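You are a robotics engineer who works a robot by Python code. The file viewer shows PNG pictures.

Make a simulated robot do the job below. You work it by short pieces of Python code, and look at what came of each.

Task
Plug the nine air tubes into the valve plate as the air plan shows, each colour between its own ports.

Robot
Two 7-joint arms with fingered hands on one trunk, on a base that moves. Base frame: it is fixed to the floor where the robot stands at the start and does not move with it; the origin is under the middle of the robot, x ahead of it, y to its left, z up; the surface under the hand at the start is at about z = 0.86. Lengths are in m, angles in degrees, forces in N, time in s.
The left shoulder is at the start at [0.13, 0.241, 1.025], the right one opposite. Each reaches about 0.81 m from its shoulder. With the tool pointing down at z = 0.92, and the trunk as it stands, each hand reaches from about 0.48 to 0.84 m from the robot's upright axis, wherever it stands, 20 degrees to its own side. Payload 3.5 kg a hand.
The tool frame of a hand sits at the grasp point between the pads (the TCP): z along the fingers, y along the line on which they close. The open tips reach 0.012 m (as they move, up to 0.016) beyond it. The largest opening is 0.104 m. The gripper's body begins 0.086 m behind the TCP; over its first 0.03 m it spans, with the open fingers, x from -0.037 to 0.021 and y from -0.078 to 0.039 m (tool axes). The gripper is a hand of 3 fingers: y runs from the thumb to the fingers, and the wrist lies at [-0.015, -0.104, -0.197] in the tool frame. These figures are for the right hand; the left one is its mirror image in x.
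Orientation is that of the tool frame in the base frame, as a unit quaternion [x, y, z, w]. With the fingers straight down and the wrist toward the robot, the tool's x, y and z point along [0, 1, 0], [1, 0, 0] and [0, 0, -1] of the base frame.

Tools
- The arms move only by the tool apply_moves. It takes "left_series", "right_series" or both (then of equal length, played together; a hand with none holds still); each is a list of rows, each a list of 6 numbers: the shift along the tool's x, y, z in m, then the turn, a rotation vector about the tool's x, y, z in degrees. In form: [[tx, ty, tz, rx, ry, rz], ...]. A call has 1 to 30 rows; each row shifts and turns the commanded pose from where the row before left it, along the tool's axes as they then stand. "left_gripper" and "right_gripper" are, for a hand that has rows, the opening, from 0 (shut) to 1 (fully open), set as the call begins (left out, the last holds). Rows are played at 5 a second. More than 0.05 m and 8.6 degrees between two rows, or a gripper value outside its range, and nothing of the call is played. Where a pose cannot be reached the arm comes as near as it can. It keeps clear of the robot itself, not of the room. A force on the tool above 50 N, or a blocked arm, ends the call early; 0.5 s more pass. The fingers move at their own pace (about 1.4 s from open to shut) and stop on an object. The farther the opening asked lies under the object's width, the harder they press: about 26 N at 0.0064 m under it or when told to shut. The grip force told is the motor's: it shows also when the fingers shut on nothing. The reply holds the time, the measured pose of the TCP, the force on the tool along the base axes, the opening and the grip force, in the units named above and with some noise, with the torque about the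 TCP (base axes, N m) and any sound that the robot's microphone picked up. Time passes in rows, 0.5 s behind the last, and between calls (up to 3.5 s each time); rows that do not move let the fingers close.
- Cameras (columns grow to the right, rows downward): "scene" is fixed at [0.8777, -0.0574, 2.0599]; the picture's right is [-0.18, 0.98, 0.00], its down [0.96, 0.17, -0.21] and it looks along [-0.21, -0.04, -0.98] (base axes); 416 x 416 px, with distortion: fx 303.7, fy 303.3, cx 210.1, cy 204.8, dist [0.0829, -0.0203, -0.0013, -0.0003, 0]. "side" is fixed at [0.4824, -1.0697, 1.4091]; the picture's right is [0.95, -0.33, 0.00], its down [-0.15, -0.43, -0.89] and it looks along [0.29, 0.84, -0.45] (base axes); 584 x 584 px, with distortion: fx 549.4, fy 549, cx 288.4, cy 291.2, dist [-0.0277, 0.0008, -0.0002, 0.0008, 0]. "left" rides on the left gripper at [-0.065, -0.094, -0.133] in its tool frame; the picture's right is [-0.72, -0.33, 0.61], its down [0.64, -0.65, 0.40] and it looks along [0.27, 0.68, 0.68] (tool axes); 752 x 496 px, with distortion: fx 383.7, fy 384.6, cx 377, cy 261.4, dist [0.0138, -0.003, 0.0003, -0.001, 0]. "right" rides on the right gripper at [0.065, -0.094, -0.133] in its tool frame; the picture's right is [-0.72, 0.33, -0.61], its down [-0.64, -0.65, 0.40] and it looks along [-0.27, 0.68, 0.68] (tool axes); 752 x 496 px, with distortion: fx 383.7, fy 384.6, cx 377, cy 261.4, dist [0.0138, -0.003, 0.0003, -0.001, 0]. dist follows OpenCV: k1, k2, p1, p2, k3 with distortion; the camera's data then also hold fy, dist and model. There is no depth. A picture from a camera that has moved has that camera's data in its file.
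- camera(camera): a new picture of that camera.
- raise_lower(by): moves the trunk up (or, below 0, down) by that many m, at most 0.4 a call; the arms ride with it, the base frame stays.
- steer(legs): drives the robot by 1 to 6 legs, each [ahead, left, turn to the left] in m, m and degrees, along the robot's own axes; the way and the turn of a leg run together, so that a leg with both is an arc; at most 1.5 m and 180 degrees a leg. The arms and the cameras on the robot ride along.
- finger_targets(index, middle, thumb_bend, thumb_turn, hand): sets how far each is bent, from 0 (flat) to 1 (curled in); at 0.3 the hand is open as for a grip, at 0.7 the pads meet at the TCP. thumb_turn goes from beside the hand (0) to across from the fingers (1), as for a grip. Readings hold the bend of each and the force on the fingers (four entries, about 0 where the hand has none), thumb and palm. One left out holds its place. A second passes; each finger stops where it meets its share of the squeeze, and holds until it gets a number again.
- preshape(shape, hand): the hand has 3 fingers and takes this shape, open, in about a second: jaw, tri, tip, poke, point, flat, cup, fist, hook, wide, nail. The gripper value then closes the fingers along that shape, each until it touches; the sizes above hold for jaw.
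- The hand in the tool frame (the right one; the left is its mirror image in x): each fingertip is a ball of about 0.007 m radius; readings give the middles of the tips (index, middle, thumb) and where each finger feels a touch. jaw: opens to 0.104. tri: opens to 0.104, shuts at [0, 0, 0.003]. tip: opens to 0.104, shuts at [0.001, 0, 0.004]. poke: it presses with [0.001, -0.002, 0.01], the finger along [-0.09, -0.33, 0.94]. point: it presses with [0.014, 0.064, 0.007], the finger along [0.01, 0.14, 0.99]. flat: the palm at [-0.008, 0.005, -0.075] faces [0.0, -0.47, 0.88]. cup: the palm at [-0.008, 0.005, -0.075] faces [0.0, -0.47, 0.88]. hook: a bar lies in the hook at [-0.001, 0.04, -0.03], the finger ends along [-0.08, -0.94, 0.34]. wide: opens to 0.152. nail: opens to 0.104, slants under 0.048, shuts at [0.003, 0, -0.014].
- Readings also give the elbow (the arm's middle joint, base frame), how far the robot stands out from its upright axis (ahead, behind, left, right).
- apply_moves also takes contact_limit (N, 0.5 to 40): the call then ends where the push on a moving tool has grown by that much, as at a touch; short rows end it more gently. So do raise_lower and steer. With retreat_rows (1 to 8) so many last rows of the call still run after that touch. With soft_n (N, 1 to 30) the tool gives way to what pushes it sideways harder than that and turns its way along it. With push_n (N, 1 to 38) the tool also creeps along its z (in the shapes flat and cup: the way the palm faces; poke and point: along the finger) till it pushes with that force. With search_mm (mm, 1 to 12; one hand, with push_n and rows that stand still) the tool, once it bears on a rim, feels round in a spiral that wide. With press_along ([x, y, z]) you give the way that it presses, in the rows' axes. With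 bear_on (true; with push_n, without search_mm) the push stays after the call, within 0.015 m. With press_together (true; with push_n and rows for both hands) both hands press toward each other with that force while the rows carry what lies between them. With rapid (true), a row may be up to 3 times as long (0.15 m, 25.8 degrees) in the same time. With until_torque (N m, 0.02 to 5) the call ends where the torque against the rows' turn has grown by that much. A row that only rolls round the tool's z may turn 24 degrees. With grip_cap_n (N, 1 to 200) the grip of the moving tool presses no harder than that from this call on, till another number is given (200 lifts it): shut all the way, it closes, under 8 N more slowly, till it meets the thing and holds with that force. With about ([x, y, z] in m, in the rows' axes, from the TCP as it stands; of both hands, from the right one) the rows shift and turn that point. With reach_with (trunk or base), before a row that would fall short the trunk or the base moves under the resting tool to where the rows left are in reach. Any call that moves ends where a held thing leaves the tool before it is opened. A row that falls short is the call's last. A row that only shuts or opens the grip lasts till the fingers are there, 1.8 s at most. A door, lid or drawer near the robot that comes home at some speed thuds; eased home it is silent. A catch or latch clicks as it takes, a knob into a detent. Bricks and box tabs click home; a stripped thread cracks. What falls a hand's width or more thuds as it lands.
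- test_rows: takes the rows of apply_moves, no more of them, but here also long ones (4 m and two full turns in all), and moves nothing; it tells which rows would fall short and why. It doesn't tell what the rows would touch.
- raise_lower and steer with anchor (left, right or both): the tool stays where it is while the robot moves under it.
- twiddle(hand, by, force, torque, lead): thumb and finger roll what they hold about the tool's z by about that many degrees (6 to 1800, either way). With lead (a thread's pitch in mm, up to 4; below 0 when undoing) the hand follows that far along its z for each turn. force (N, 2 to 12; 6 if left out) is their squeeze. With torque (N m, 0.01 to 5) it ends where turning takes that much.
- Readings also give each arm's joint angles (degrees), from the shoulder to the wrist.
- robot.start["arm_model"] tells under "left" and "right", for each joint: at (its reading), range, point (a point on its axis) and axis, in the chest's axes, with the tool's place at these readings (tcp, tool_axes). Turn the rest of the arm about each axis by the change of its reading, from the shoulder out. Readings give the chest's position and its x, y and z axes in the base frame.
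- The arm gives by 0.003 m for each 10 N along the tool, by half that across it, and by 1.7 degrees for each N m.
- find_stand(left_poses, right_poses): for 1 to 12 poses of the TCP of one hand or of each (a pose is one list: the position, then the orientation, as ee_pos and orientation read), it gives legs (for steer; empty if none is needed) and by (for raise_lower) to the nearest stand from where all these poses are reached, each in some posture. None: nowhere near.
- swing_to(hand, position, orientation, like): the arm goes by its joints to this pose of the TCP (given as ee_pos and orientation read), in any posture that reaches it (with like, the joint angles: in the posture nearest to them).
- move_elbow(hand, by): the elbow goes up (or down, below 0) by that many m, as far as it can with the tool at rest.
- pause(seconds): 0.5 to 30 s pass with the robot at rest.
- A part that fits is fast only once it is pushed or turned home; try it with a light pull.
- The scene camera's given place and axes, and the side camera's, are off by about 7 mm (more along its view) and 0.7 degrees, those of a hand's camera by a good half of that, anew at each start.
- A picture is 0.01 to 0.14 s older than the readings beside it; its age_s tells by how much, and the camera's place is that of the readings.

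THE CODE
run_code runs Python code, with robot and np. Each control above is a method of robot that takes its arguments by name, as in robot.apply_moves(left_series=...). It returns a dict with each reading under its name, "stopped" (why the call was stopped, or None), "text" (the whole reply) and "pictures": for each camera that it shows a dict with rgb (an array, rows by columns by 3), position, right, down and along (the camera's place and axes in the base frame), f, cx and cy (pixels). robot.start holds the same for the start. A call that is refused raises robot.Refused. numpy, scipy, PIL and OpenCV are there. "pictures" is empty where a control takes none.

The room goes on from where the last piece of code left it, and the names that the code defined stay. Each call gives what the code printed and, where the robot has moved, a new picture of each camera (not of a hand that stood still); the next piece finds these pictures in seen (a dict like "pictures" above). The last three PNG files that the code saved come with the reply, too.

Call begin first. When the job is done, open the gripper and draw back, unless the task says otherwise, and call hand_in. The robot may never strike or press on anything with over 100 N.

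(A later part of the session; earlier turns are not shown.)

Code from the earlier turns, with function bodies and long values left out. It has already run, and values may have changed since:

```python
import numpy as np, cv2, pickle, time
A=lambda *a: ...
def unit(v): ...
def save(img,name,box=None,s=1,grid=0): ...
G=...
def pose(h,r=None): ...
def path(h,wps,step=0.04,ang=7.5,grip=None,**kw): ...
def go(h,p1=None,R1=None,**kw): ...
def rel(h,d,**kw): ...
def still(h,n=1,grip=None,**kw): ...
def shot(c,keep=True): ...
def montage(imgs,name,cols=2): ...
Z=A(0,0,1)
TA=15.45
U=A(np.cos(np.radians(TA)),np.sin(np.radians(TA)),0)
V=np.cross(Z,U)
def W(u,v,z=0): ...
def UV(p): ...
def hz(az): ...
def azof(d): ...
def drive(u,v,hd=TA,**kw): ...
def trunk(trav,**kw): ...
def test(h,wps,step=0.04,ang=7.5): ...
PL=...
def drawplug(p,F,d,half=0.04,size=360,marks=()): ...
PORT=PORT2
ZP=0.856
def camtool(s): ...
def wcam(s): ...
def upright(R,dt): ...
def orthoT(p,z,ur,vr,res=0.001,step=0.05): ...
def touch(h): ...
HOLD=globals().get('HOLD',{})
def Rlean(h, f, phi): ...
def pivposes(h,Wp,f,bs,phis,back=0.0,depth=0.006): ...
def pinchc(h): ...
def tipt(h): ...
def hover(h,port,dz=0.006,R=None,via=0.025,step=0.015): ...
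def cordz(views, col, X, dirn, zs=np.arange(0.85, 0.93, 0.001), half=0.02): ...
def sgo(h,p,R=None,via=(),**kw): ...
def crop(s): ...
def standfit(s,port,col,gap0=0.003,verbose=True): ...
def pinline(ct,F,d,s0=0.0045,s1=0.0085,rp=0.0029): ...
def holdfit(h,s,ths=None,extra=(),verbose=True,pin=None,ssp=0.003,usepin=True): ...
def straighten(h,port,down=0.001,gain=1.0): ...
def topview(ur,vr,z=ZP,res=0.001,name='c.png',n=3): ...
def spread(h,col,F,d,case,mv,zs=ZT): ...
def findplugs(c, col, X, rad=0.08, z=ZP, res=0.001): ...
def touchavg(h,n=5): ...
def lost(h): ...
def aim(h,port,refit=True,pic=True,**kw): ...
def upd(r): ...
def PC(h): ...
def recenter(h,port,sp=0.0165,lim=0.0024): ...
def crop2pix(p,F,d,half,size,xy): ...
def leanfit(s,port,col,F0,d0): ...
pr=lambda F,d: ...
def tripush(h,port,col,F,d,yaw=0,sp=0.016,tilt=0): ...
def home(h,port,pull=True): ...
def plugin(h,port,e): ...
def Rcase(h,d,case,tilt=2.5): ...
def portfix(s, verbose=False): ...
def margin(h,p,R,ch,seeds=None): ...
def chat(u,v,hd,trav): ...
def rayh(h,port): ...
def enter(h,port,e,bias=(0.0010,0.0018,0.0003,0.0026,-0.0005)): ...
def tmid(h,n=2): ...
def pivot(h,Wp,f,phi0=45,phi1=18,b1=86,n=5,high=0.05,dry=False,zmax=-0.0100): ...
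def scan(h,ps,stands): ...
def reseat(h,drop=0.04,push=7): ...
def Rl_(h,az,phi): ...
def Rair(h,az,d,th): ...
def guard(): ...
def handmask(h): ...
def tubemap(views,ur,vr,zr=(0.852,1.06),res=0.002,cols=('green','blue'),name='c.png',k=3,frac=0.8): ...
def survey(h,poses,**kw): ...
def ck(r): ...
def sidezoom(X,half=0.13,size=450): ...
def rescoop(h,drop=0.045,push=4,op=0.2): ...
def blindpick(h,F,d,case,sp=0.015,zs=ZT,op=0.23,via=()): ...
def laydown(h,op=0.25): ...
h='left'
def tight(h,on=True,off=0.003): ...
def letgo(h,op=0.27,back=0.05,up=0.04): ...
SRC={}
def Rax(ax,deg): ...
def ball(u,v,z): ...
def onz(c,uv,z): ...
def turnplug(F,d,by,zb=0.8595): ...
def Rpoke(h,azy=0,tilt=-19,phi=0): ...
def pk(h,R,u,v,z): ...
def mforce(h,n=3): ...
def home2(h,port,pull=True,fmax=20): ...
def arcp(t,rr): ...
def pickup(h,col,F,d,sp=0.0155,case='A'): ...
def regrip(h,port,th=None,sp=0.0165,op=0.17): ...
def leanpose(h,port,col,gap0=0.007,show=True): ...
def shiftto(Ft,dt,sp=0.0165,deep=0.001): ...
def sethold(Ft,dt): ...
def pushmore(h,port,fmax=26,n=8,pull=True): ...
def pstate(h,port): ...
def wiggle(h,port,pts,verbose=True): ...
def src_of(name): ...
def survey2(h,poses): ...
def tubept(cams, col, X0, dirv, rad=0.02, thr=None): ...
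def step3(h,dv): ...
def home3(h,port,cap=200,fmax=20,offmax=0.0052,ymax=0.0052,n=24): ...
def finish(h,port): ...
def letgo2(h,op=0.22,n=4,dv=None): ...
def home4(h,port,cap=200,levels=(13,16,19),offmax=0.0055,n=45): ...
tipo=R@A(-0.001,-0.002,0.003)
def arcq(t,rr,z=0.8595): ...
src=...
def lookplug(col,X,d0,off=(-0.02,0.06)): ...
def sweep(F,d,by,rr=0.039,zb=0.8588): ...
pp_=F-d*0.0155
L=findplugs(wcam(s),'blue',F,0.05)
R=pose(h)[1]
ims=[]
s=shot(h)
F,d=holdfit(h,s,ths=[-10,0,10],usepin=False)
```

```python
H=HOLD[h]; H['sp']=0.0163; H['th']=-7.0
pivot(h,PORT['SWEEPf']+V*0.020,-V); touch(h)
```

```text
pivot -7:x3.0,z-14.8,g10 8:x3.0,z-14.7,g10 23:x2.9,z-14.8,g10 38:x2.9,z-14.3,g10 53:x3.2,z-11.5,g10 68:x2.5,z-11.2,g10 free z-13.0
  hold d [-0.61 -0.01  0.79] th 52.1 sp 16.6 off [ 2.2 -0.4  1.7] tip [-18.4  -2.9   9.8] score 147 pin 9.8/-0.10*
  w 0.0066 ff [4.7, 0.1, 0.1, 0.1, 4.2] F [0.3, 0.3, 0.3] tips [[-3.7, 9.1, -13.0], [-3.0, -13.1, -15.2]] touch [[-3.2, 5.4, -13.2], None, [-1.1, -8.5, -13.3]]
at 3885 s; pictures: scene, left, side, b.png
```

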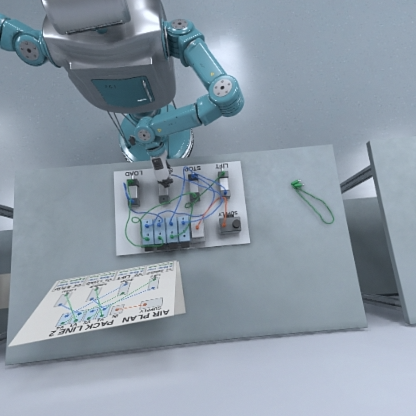

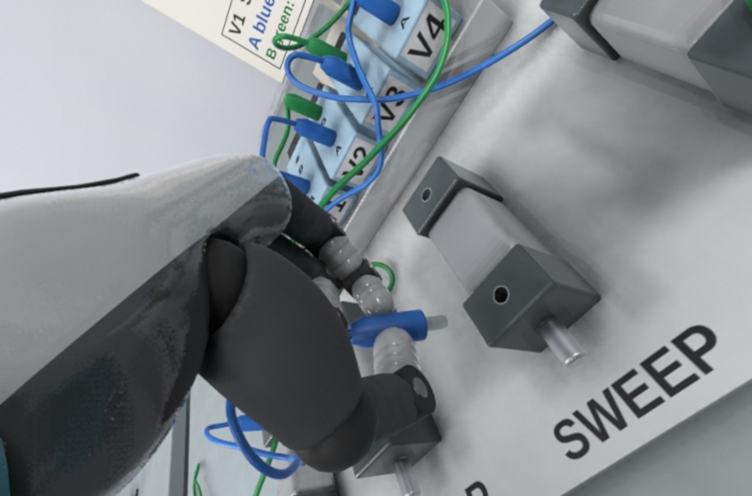

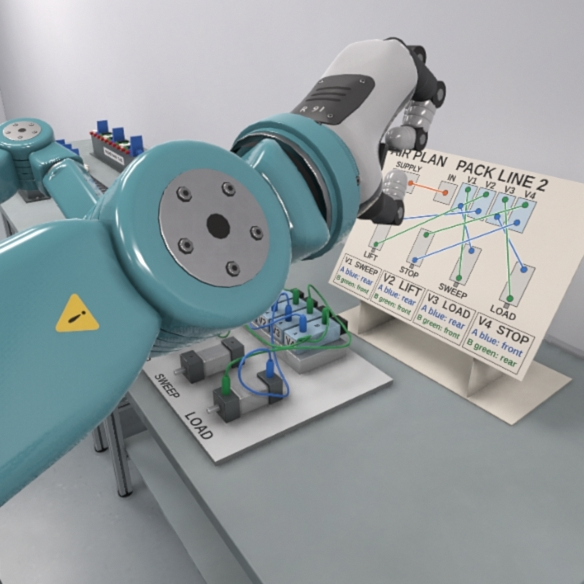

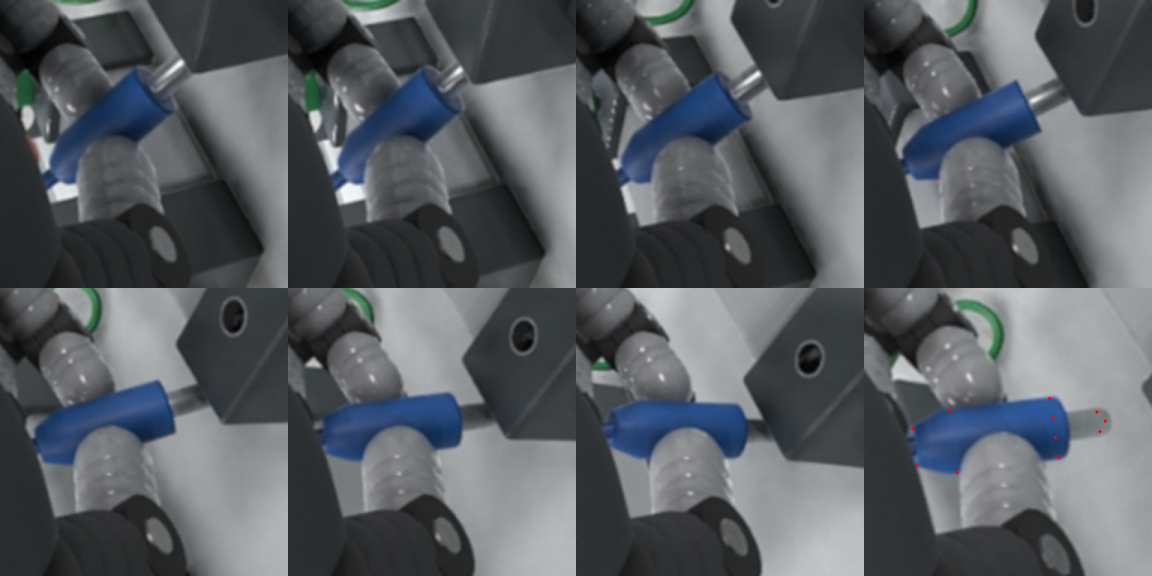

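```python
still(h,3,grip=0.0,grip_cap_n=11); touch(h); s=shot(h); F,d=holdfit(h,s); H=HOLD[h]; H['sp']=float((F-PC(h))@d)
R=upright(Rl_(h,-112,36),H['d']); p=PORT['SWEEPr']+Z*0.005-R@tipt(h); print(test(h,[(p+Z*0.04-U*0.03,R),(p-Z*0.018,R)])[:200])
rel(h,Z*0.02,step=0.008)
ck(sgo(h,p+Z*0.035-U*0.03,R,step=0.008,ang=4,contact_limit=3)); ims=[shot(h)['rgb']]
ck(sgo(h,p-U*0.018,R,step=0.005,contact_limit=3)); ims.append(shot(h)['rgb'])
ck(sgo(h,p,R,step=0.003,contact_limit=3)); print(mforce(h)); touch(h); montage(ims,'b.png',2)
e=aim(h,'SWEEPr')
```

```text
w 0.0066 ff [4.7, 0.0, 0.0, 0.1, 4.2] F [0.1, 0.7, -0.6] tips [[-3.7, 9.1, -13.0], [-3.0, -13.1, -15.2]] touch [[-2.7, 5.2, -13.5], None, [-1.8, -8.3, -13.3]]
  hold d [-0.62 -0.02  0.79] th 52.0 sp 16.7 off [ 2.2 -0.3  1.7] tip [-18.4  -2.9   9.8] score 145 pin 9.2/-0.10*
every row is in reach
left fingertips at the last pose, as now bent (base frame): [[0.666, -0.276, 0.914], [0.652, -0.292, 0.956], [0.644, -0.275, 0.915]]
(array([-0.1 , -0.32,  0.48]), False)
  w 0.0067 ff [4.9, 0.0, 0.0, 0.0, 4.5] F [0.1, 0.4, -0.2] tips [[-3.7, 9.1, -13.0], [-2.5, -13.5, -14.9]] touch [[-3.7, 4.8, -13.1], None, [-0.4, -7.7, -13.7]]
  tip-port [-0.6 -1.4  6.4] lean [-1.2 -3.4] th 48 sp 16.3 off 3.1 ports 2 True Fz -0.2
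at 3894 s; pictures: scene, left, side, b.png, a.png
```

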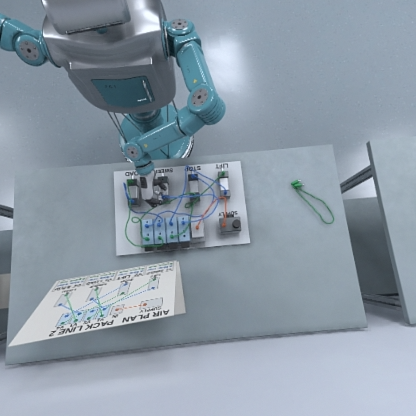

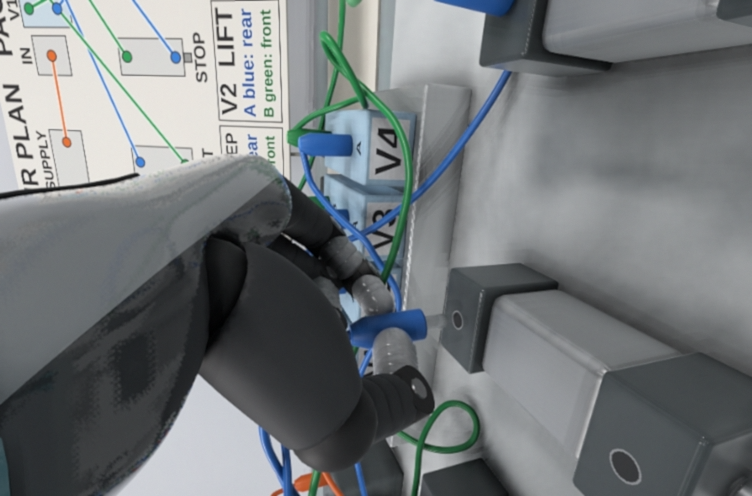

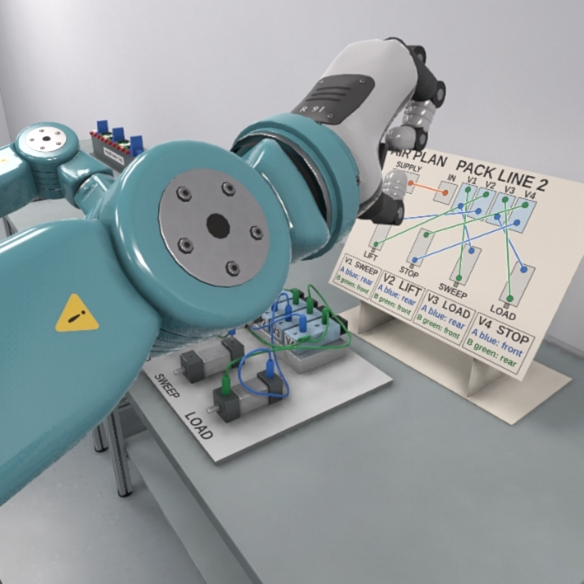

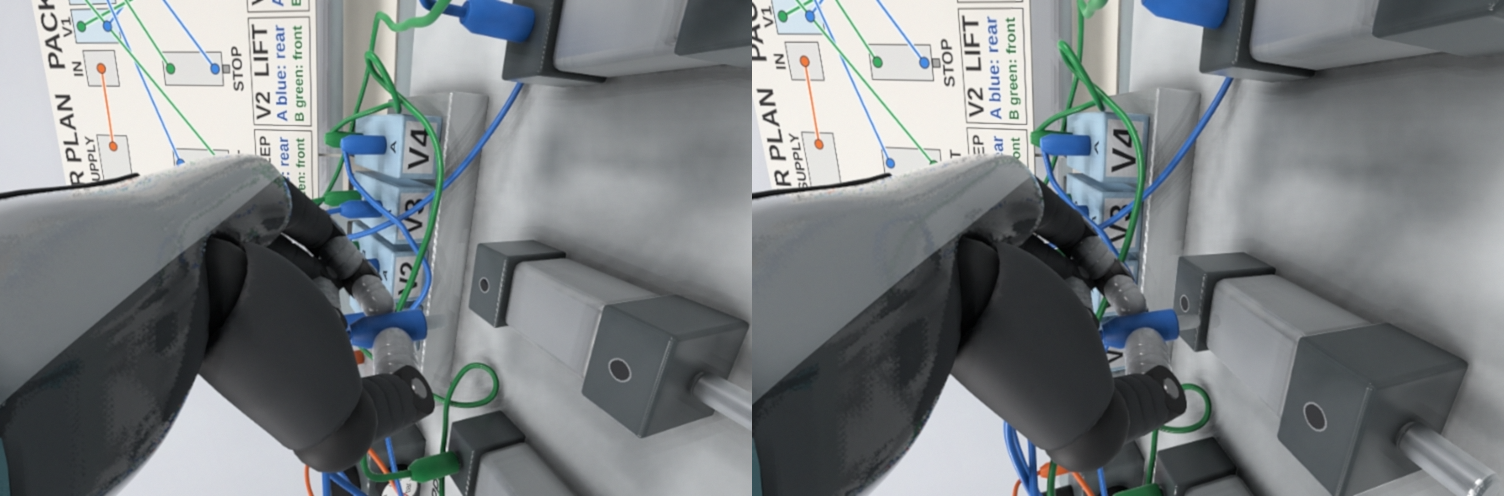

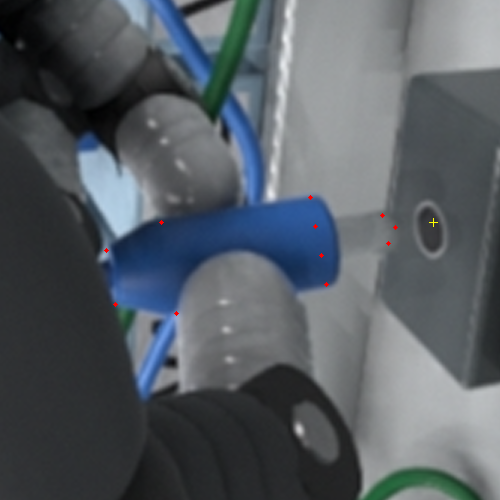

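```python
hover(h,'SWEEPr',dz=0.006,via=0,step=0.003); e=aim(h,'SWEEPr',pic=False); e=enter(h,'SWEEPr',e); print(G['bias'][-1])
```

```text
tip-port [1.6 0.8 6. ] lean [3.3 1.9] th 51 sp 16.6 off 3.1 ports 2 True Fz -0.6
  tip-port [-0.2  0.6  3.6] lean [2.  1.2] th 50 sp 16.5 off 3.1 ports 2 True Fz -1.1
  tip-port [1.5 1.2 1.2] lean [1.8 1.2] th 50 sp 16.6 off 3.3 ports 2 True Fz -0.7
  (touch)
  tip-port [ 1.3 -0.8 -2.5] lean [3.  2.2] th 52 sp 16.5 off 3.1 ports 0 False Fz 1.6
  (touch)
  tip-port [ 1.   1.5 -2.5] lean [1.6 1.5] th 50 sp 16.4 off 3.1 ports 0 False Fz 0.5
  (touch)
  tip-port [ 2.   0.5 -1.2] lean [ 3.6 -0.8] th 49 sp 16.4 off 3.4 ports 0 False Fz 0.7
  (touch)
  tip-port [ 1.1  0.2 -1.7] lean [ 1.8 -3. ] th 46 sp 16.1 off 3.4 ports 1 False Fz 1.0
  (touch)
  tip-port [-1.6 -1.2 -1.4] lean [-0.2 -3.6] th 45 sp 16.3 off 3.3 ports 1 False Fz 1.1
Traceback (most recent call last):
  File "code370", line 1, in <module>
    hover(h,'SWEEPr',dz=0.006,via=0,step=0.003); e=aim(h,'SWEEPr',pic=False); e=enter(h,'SWEEPr',e); print(G['bias'][-1])
                                                                                ~~~~~^^^^^^^^^^^^^^
RuntimeError: not entered
at 3914 s; pictures: scene, left, side, a.png
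```

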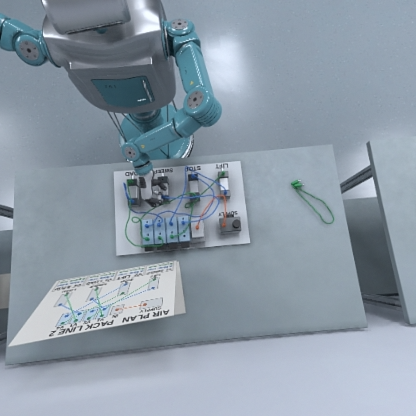

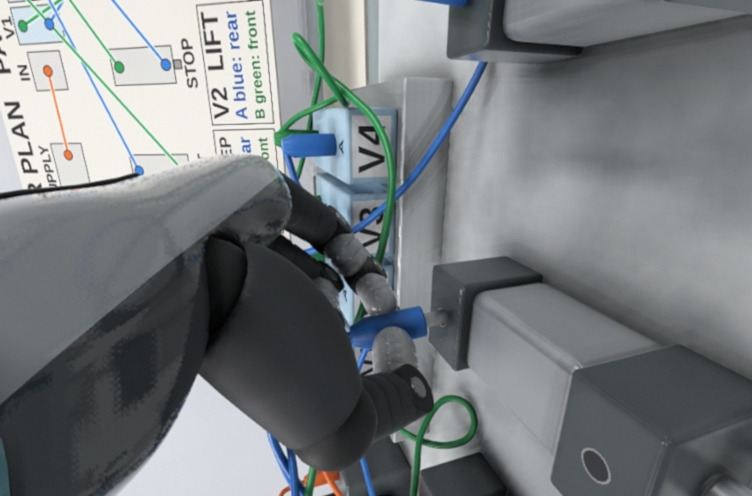

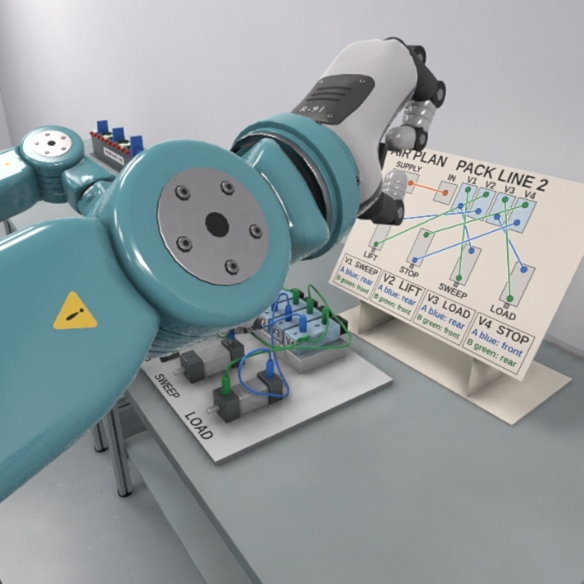

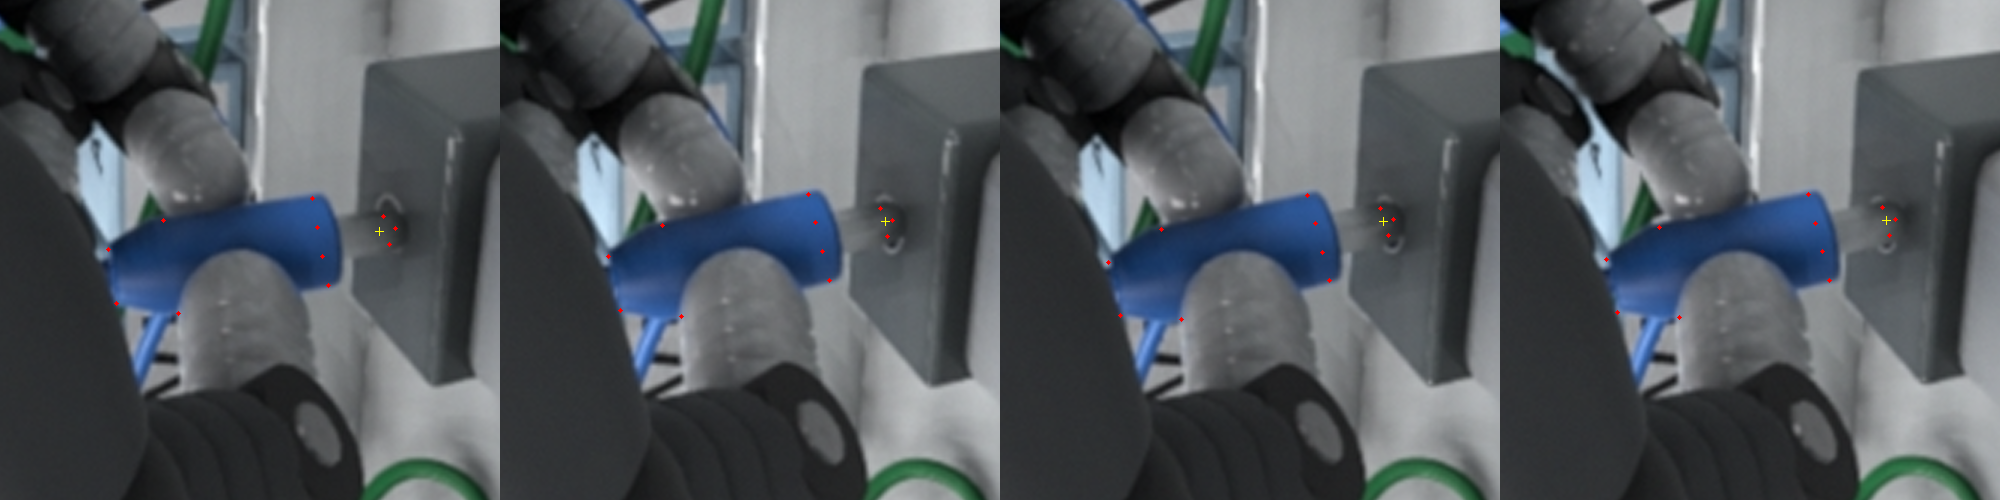

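```python
rel(h,Z*0.004,step=0.002); still(h,2); touch(h); G['used'].discard('SWEEPr')
src=SRC['holdfit'].replace("d[1]/0.04]","d[1]/G.get('sdy',0.04)]"); exec(src); SRC['holdfit']=src; open('lib41.py','w').write(src)
s=shot(h); ims=[]
for sdy in (0.04,0.3):
    G['sdy']=sdy; F,d=holdfit(h,s); ims.append(drawplug(camtool(s),F,d,0.03,600))
G['sdy']=0.04; montage(ims,'a.png',2); print(G.get('scales'),G.get('off0'),G.get('dth'),PL)
```

```text
w 0.0055 ff [9.9, 0.0, 0.0, 0.1, 9.4] F [0.3, 0.0, -0.3] tips [[-4.6, 8.9, -12.7], [-2.0, -13.1, -14.4]] touch [[-3.9, 5.2, -10.6], None, [-3.7, -7.8, -9.7]]
  hold d [-0.69  0.02  0.72] th 46.4 sp 16.5 off [ 2.3 -0.3  2.2] tip [-20.3  -1.8   8.3] score 130 pin 4.1/-0.30*
  hold d [-0.66  0.04  0.75] th 48.4 sp 16.6 off [ 2.3 -0.4  2. ] tip [-19.7  -1.3   8.9] score 131 pin 3.5/-0.40*
None None None {'R': 0.00605, 'L1': 0.022, 'L2': 0.03, 'r2': 0.0035, 'rt': 0.0018, 'pin': 0.012}
at 3916 s; pictures: scene, left, side, a.png
```

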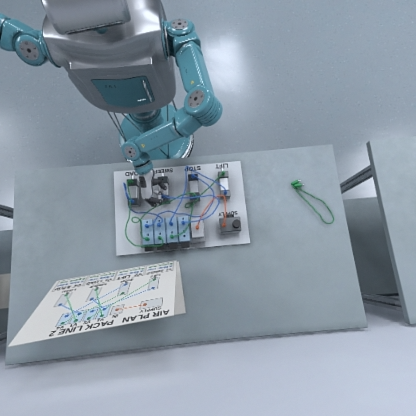

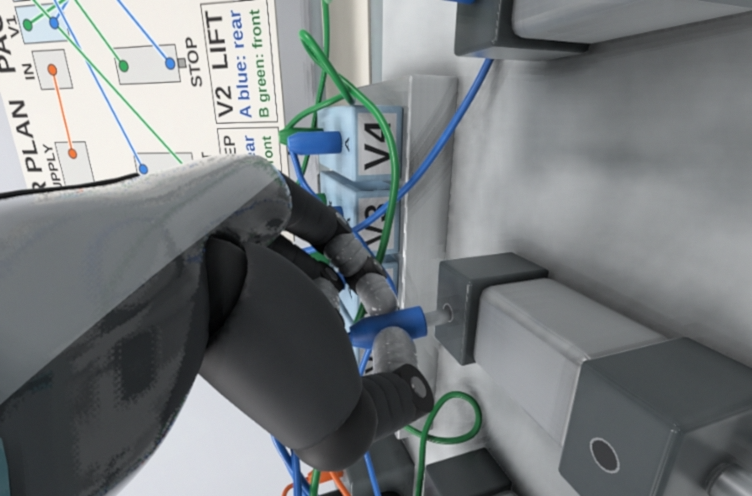

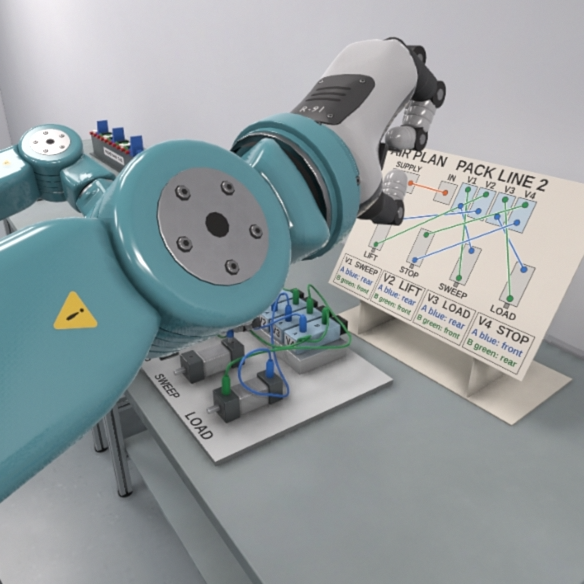

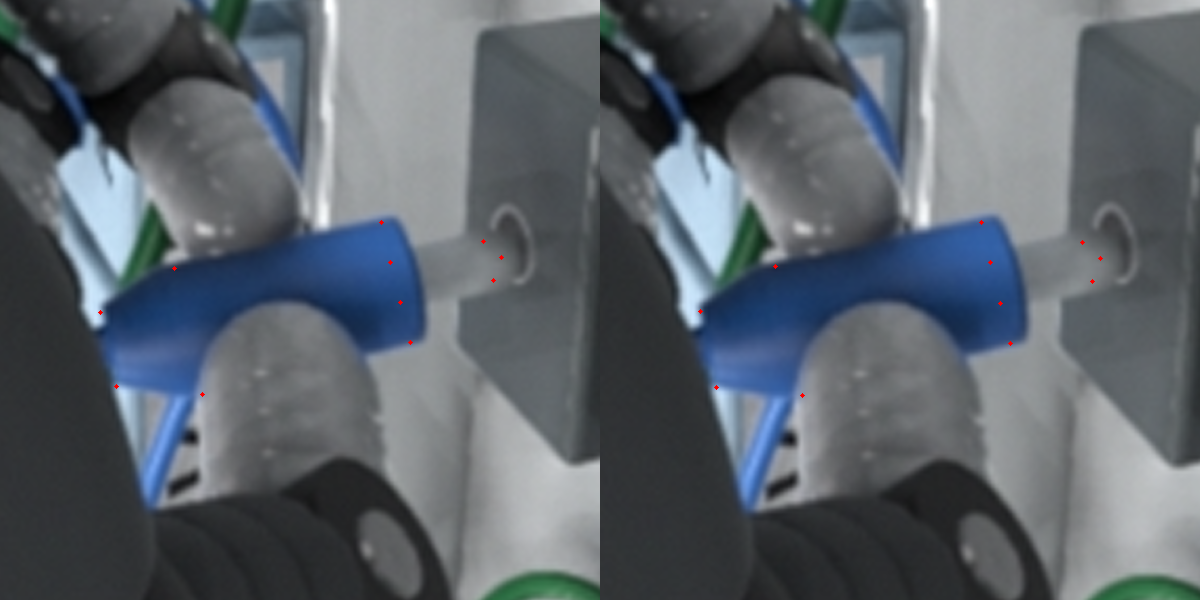

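```python
rh=rayh(h,'SWEEPr'); print(UV(rh)); rel(h,Z*0.002,step=0.002); still(h,1); e=aim(h,'SWEEPr',pic=False); ims=[]
for k in range(2):
    x=e-rh*0.0048; rel(h,(-0.9*x[0],-0.9*x[1],0),step=0.001); still(h,1); e=aim(h,'SWEEPr',pic=False)
ims.append(G['aimpic']); G['used'].add('SWEEPr')
r=rel(h,(0,0,-0.0075-e[2]),step=0.001,contact_limit=3.0); still(h,2); e=aim(h,'SWEEPr',pic=False); ims.append(G['aimpic']); touch(h); montage(ims,'a.png',2)
```

```text
[0.852  0.5235 0.    ]
  tip-port [-1.5 -1.1  4.8] lean [ 0.8 -3.7] th 45 sp 16.4 off 3.2 ports 2 True Fz 0.1
  tip-port [3.3 2.2 4.6] lean [ 1.2 -3.1] th 46 sp 16.4 off 3.1 ports 2 True Fz 0.9
  tip-port [1.2 1.9 4.9] lean [-3.6 -6. ] th 41 sp 16.1 off 3.2 ports 2 True Fz -0.4
  (touch)
  tip-port [ 2.2  1.3 -3.9] lean [-3.1 -7.9] th 40 sp 16.0 off 3.6 ports 0 False Fz -0.3
  w 0.0052 ff [9.7, 0.0, 0.1, 0.0, 9.7] F [-1.1, -0.1, -0.3] tips [[-4.6, 8.9, -12.7], [-2.0, -13.1, -14.4]] touch [[-3.6, 5.0, -10.9], None, [-3.5, -7.8, -9.3]]
at 3923 s; pictures: scene, left, side, a.png
```

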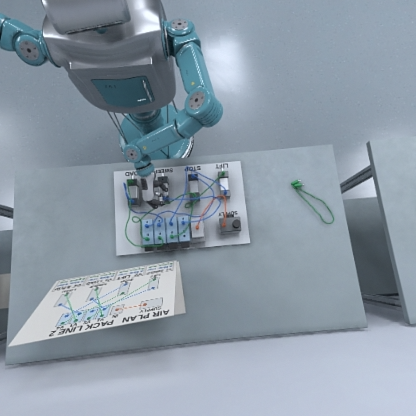

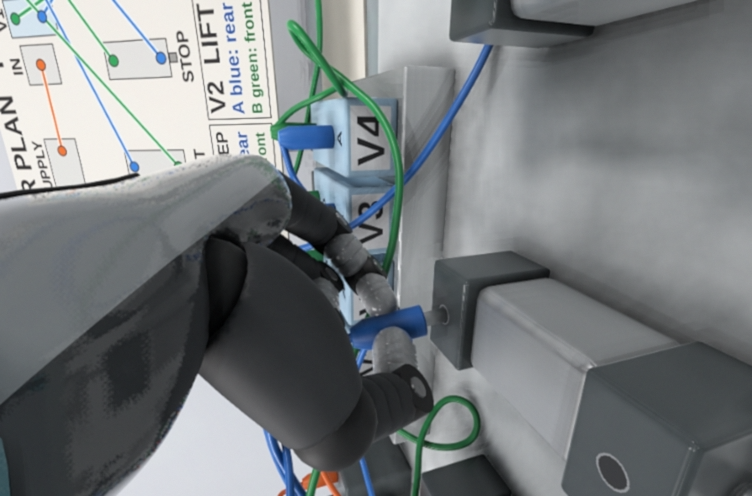

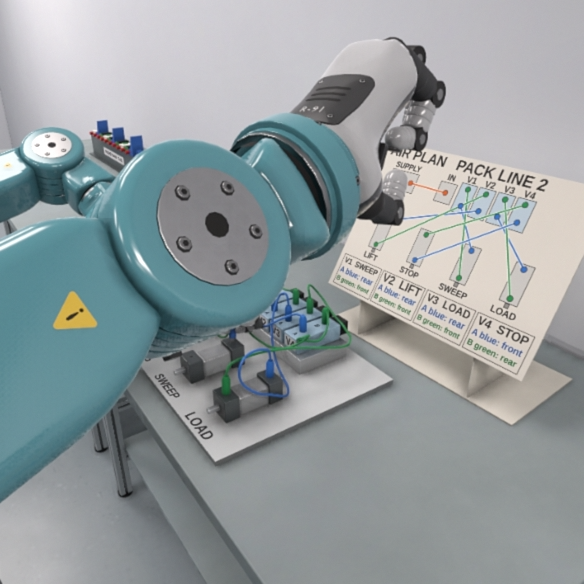

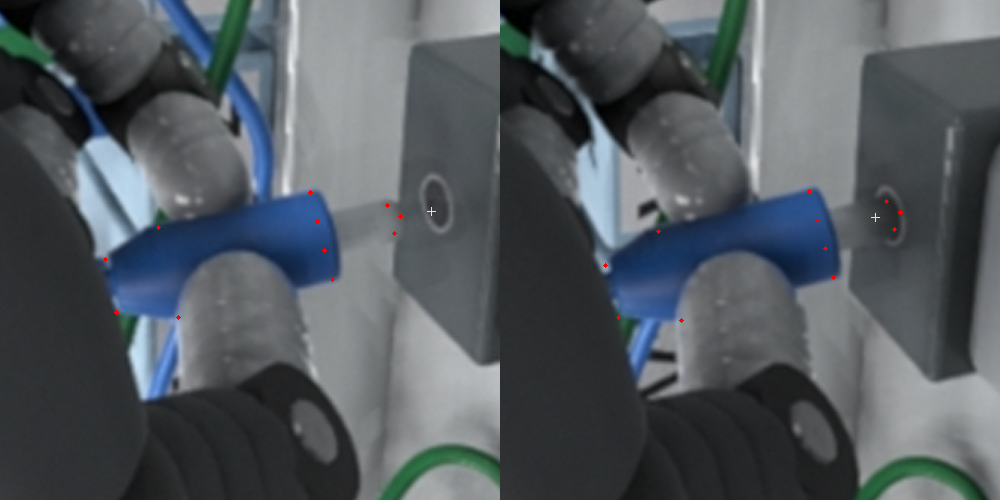

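```python
ims=[]
for k in range(7):
    gap,dw,sp,off=pstate(h,'SWEEPr'); l=dw*A(1,1,0); f=A(G['st'][h+'_force'])
    dv=unit(l)*min(0.0015,np.linalg.norm(l)*0.02) if np.linalg.norm(l)>0.04 else np.zeros(3)
    dv[2]=-0.0012 if f[2]<3.5 else 0
    f,sn=step3(h,dv); gap,dw,sp,off=pstate(h,'SWEEPr'); ims.append(G['pspic'])
    print((UV(dv)*1000).round(1),'F',UV(f).round(1),'gap %.1f lean %s sp %.1f off %.1f th %.0f'%(gap*1000,np.degrees(UV(dw)[:2]).round(0),sp*1000,off*1000,HOLD[h]['th']),G['st'][h+'_finger forces'][0])
    if lost(h) or off>0.0048 or (gap<0.0055 and f[2]>3): break
touch(h); montage(ims[-3:],'a.png',3)
```

```text
[-0.1 -1.5 -1.2] F [-0.8  1.3  2. ] gap 8.1 lean [ 0. -4.] sp 16.1 off 3.4 th 45 10.0
[ 0.5 -1.2 -1.2] F [-2.2  2.5  3.9] gap 8.6 lean [ 1. -0.] sp 16.0 off 3.4 th 49 9.3
[0. 0. 0.] F [-2.   2.4  4.2] gap 8.5 lean [2. 1.] sp 16.2 off 3.4 th 50 9.4
[ 0.8  0.3 -1.2] F [-2.5  2.1  6. ] gap 8.1 lean [2. 1.] sp 15.9 off 3.6 th 50 9.6
[0.8 0.3 0. ] F [-3.8  1.8  5.6] gap 7.5 lean [-1.  0.] sp 15.5 off 3.7 th 48 9.4
[0. 0. 0.] F [-3.1  1.8  5.1] gap 7.5 lean [0. 1.] sp 15.5 off 3.8 th 49 9.2
[0. 0. 0.] F [-3.1  1.6  4.6] gap 7.4 lean [1. 1.] sp 15.6 off 3.9 th 50 9.3
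  w 0.0056 ff [9.3, 0.0, 0.0, 0.0, 13.4] F [-4.1, 0.8, 4.4] tips [[-4.6, 8.9, -12.7], [-1.1, -12.5, -15.1]] touch [[-2.1, 4.3, -9.9], None, [-3.0, -8.8, -7.6]]
at 3929 s; pictures: scene, side, a.png
```

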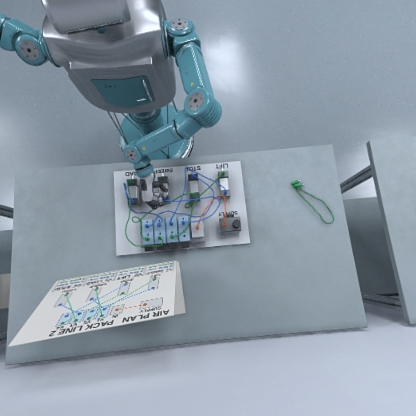

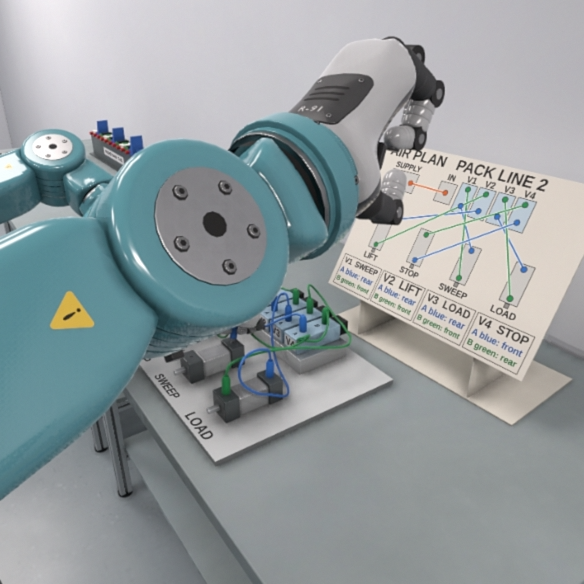

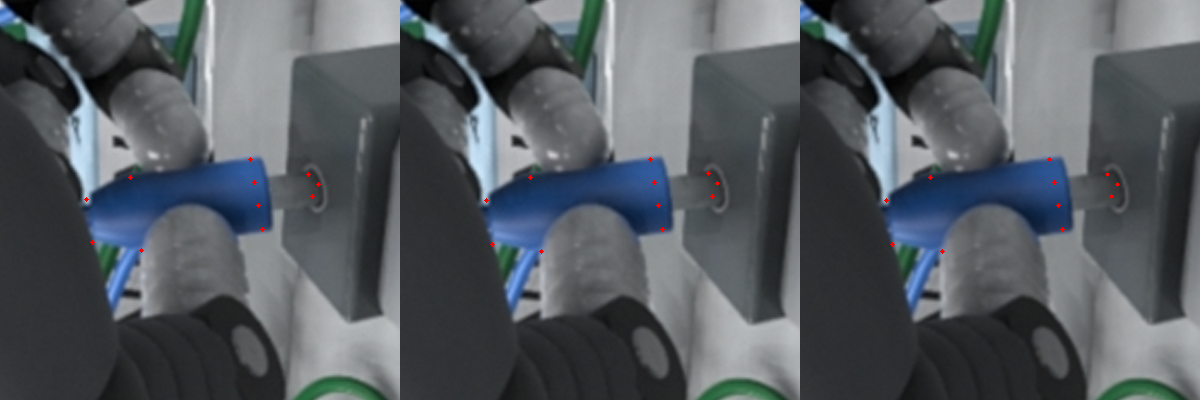

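```python
import inspect
import glob
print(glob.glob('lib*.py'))
import subprocess
print(subprocess.run("grep -n -A22 -E '^def (home4|finish|pstate|step3|letgo2)\\(' lib*.py | cut -d- -f3- | head -150",shell=True,capture_output=True,text=True).stdout)
```

```text
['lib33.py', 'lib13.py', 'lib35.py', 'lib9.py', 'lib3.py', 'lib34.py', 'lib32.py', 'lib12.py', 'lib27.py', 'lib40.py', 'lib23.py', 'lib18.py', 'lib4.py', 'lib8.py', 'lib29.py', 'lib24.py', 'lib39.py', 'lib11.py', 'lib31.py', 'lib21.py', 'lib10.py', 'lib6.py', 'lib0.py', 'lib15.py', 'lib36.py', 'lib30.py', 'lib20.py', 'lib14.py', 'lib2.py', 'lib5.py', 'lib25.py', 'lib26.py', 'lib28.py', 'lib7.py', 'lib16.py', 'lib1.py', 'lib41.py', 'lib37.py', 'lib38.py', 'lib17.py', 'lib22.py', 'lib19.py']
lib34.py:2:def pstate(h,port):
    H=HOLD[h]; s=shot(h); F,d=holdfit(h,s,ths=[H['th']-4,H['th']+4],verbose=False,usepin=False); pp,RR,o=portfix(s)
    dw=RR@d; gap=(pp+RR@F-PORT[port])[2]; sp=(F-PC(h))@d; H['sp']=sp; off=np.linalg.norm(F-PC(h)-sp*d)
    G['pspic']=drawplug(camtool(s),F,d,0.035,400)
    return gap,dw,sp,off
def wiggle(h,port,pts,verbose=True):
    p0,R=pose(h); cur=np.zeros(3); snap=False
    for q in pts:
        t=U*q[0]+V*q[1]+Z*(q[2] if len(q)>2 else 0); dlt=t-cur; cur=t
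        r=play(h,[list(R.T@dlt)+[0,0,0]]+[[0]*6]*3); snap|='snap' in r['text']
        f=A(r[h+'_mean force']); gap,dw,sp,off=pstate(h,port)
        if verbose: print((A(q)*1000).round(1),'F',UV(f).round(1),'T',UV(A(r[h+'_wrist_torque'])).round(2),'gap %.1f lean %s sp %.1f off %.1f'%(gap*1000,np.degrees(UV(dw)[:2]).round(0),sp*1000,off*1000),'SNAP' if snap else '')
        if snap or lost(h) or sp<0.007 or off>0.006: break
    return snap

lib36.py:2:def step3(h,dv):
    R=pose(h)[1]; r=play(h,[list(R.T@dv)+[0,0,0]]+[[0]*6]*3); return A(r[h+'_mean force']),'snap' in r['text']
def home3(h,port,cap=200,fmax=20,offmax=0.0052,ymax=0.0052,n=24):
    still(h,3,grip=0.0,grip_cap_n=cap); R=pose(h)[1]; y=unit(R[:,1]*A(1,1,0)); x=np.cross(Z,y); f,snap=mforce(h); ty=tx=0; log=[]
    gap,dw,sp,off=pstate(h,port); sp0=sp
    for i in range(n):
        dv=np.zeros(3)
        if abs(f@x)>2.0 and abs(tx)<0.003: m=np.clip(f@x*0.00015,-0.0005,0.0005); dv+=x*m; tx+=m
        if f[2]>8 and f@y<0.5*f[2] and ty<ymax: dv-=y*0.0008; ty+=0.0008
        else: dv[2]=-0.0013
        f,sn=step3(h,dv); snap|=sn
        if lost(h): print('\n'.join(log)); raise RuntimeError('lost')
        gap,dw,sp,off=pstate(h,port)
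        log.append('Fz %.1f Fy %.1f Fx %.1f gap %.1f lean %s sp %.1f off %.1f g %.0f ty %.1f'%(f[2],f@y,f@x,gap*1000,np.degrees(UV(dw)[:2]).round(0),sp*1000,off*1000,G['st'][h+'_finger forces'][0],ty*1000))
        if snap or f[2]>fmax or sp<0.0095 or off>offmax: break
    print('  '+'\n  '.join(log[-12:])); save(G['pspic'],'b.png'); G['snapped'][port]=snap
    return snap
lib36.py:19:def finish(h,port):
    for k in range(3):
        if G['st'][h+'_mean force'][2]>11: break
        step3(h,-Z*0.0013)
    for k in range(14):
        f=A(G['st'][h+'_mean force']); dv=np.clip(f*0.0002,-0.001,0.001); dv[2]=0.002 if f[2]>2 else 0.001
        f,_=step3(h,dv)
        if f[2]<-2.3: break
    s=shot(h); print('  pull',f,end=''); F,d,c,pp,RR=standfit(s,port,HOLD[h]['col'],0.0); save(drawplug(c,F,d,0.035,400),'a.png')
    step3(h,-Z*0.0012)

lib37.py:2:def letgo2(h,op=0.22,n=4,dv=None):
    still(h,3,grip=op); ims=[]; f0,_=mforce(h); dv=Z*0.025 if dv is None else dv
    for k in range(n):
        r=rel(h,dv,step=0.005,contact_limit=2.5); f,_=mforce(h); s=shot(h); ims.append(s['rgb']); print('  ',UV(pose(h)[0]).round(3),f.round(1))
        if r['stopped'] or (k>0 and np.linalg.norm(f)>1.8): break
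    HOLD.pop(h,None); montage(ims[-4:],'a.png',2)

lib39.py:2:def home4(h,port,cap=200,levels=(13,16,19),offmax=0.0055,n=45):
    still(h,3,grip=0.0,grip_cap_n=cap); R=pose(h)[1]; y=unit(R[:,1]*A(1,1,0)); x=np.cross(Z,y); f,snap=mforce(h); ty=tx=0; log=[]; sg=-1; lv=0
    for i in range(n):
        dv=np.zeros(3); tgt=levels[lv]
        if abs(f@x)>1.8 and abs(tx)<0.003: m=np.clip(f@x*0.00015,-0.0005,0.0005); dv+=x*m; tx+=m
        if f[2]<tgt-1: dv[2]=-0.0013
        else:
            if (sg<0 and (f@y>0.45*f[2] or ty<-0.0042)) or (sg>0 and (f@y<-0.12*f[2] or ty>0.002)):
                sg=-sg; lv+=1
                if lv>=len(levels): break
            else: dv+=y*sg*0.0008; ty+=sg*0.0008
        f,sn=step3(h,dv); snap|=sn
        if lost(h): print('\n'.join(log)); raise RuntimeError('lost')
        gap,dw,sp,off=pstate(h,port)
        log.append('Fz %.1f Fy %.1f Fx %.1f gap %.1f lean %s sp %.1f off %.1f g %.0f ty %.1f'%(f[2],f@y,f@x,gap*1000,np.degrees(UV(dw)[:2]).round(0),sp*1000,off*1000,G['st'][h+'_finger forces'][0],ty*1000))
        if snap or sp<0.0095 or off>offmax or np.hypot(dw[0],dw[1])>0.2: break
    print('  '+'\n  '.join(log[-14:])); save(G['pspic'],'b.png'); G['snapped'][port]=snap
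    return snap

at 3929 s; pictures: none, as the robot has not moved
```

```python
h='left'; port='SWEEPr'
f,_=mforce(h); print(UV(f))
gap,dw,sp,off=pstate(h,port); print(gap,np.degrees(UV(dw)[:2]),sp,off,G['st'][h+'_finger forces'],G['st'].get(h+'_touch'))
s=shot(h); save(s['rgb'],'a.png'); save(G['pspic'],'b.png')
Ft,dt,im=leanpose(h,port,'blue'); save(im,'c.png')
```

```text
[-3.2696  1.3083  4.73  ]
0.007417310930004861 [1.6647 1.8074] 0.015684929480540778 0.003812669377194495 [9.2, 0.0, 0.0, 0.0, 13.4, 0.0] [[-0.002, 0.0044, -0.0094], None, [-0.004, -0.0087, -0.0075]]
  gap 7.9 lean [-13.8  -7.1] tool d [-0.79 -0.19  0.58] sp 14.9 off [ 2.4 -0.3  3.2] score 128 touch [[-0.002, 0.0044, -0.0094], None, [-0.004, -0.0087, -0.0075]]
at 3930 s; pictures: scene, side, a.png, b.png, c.png
```

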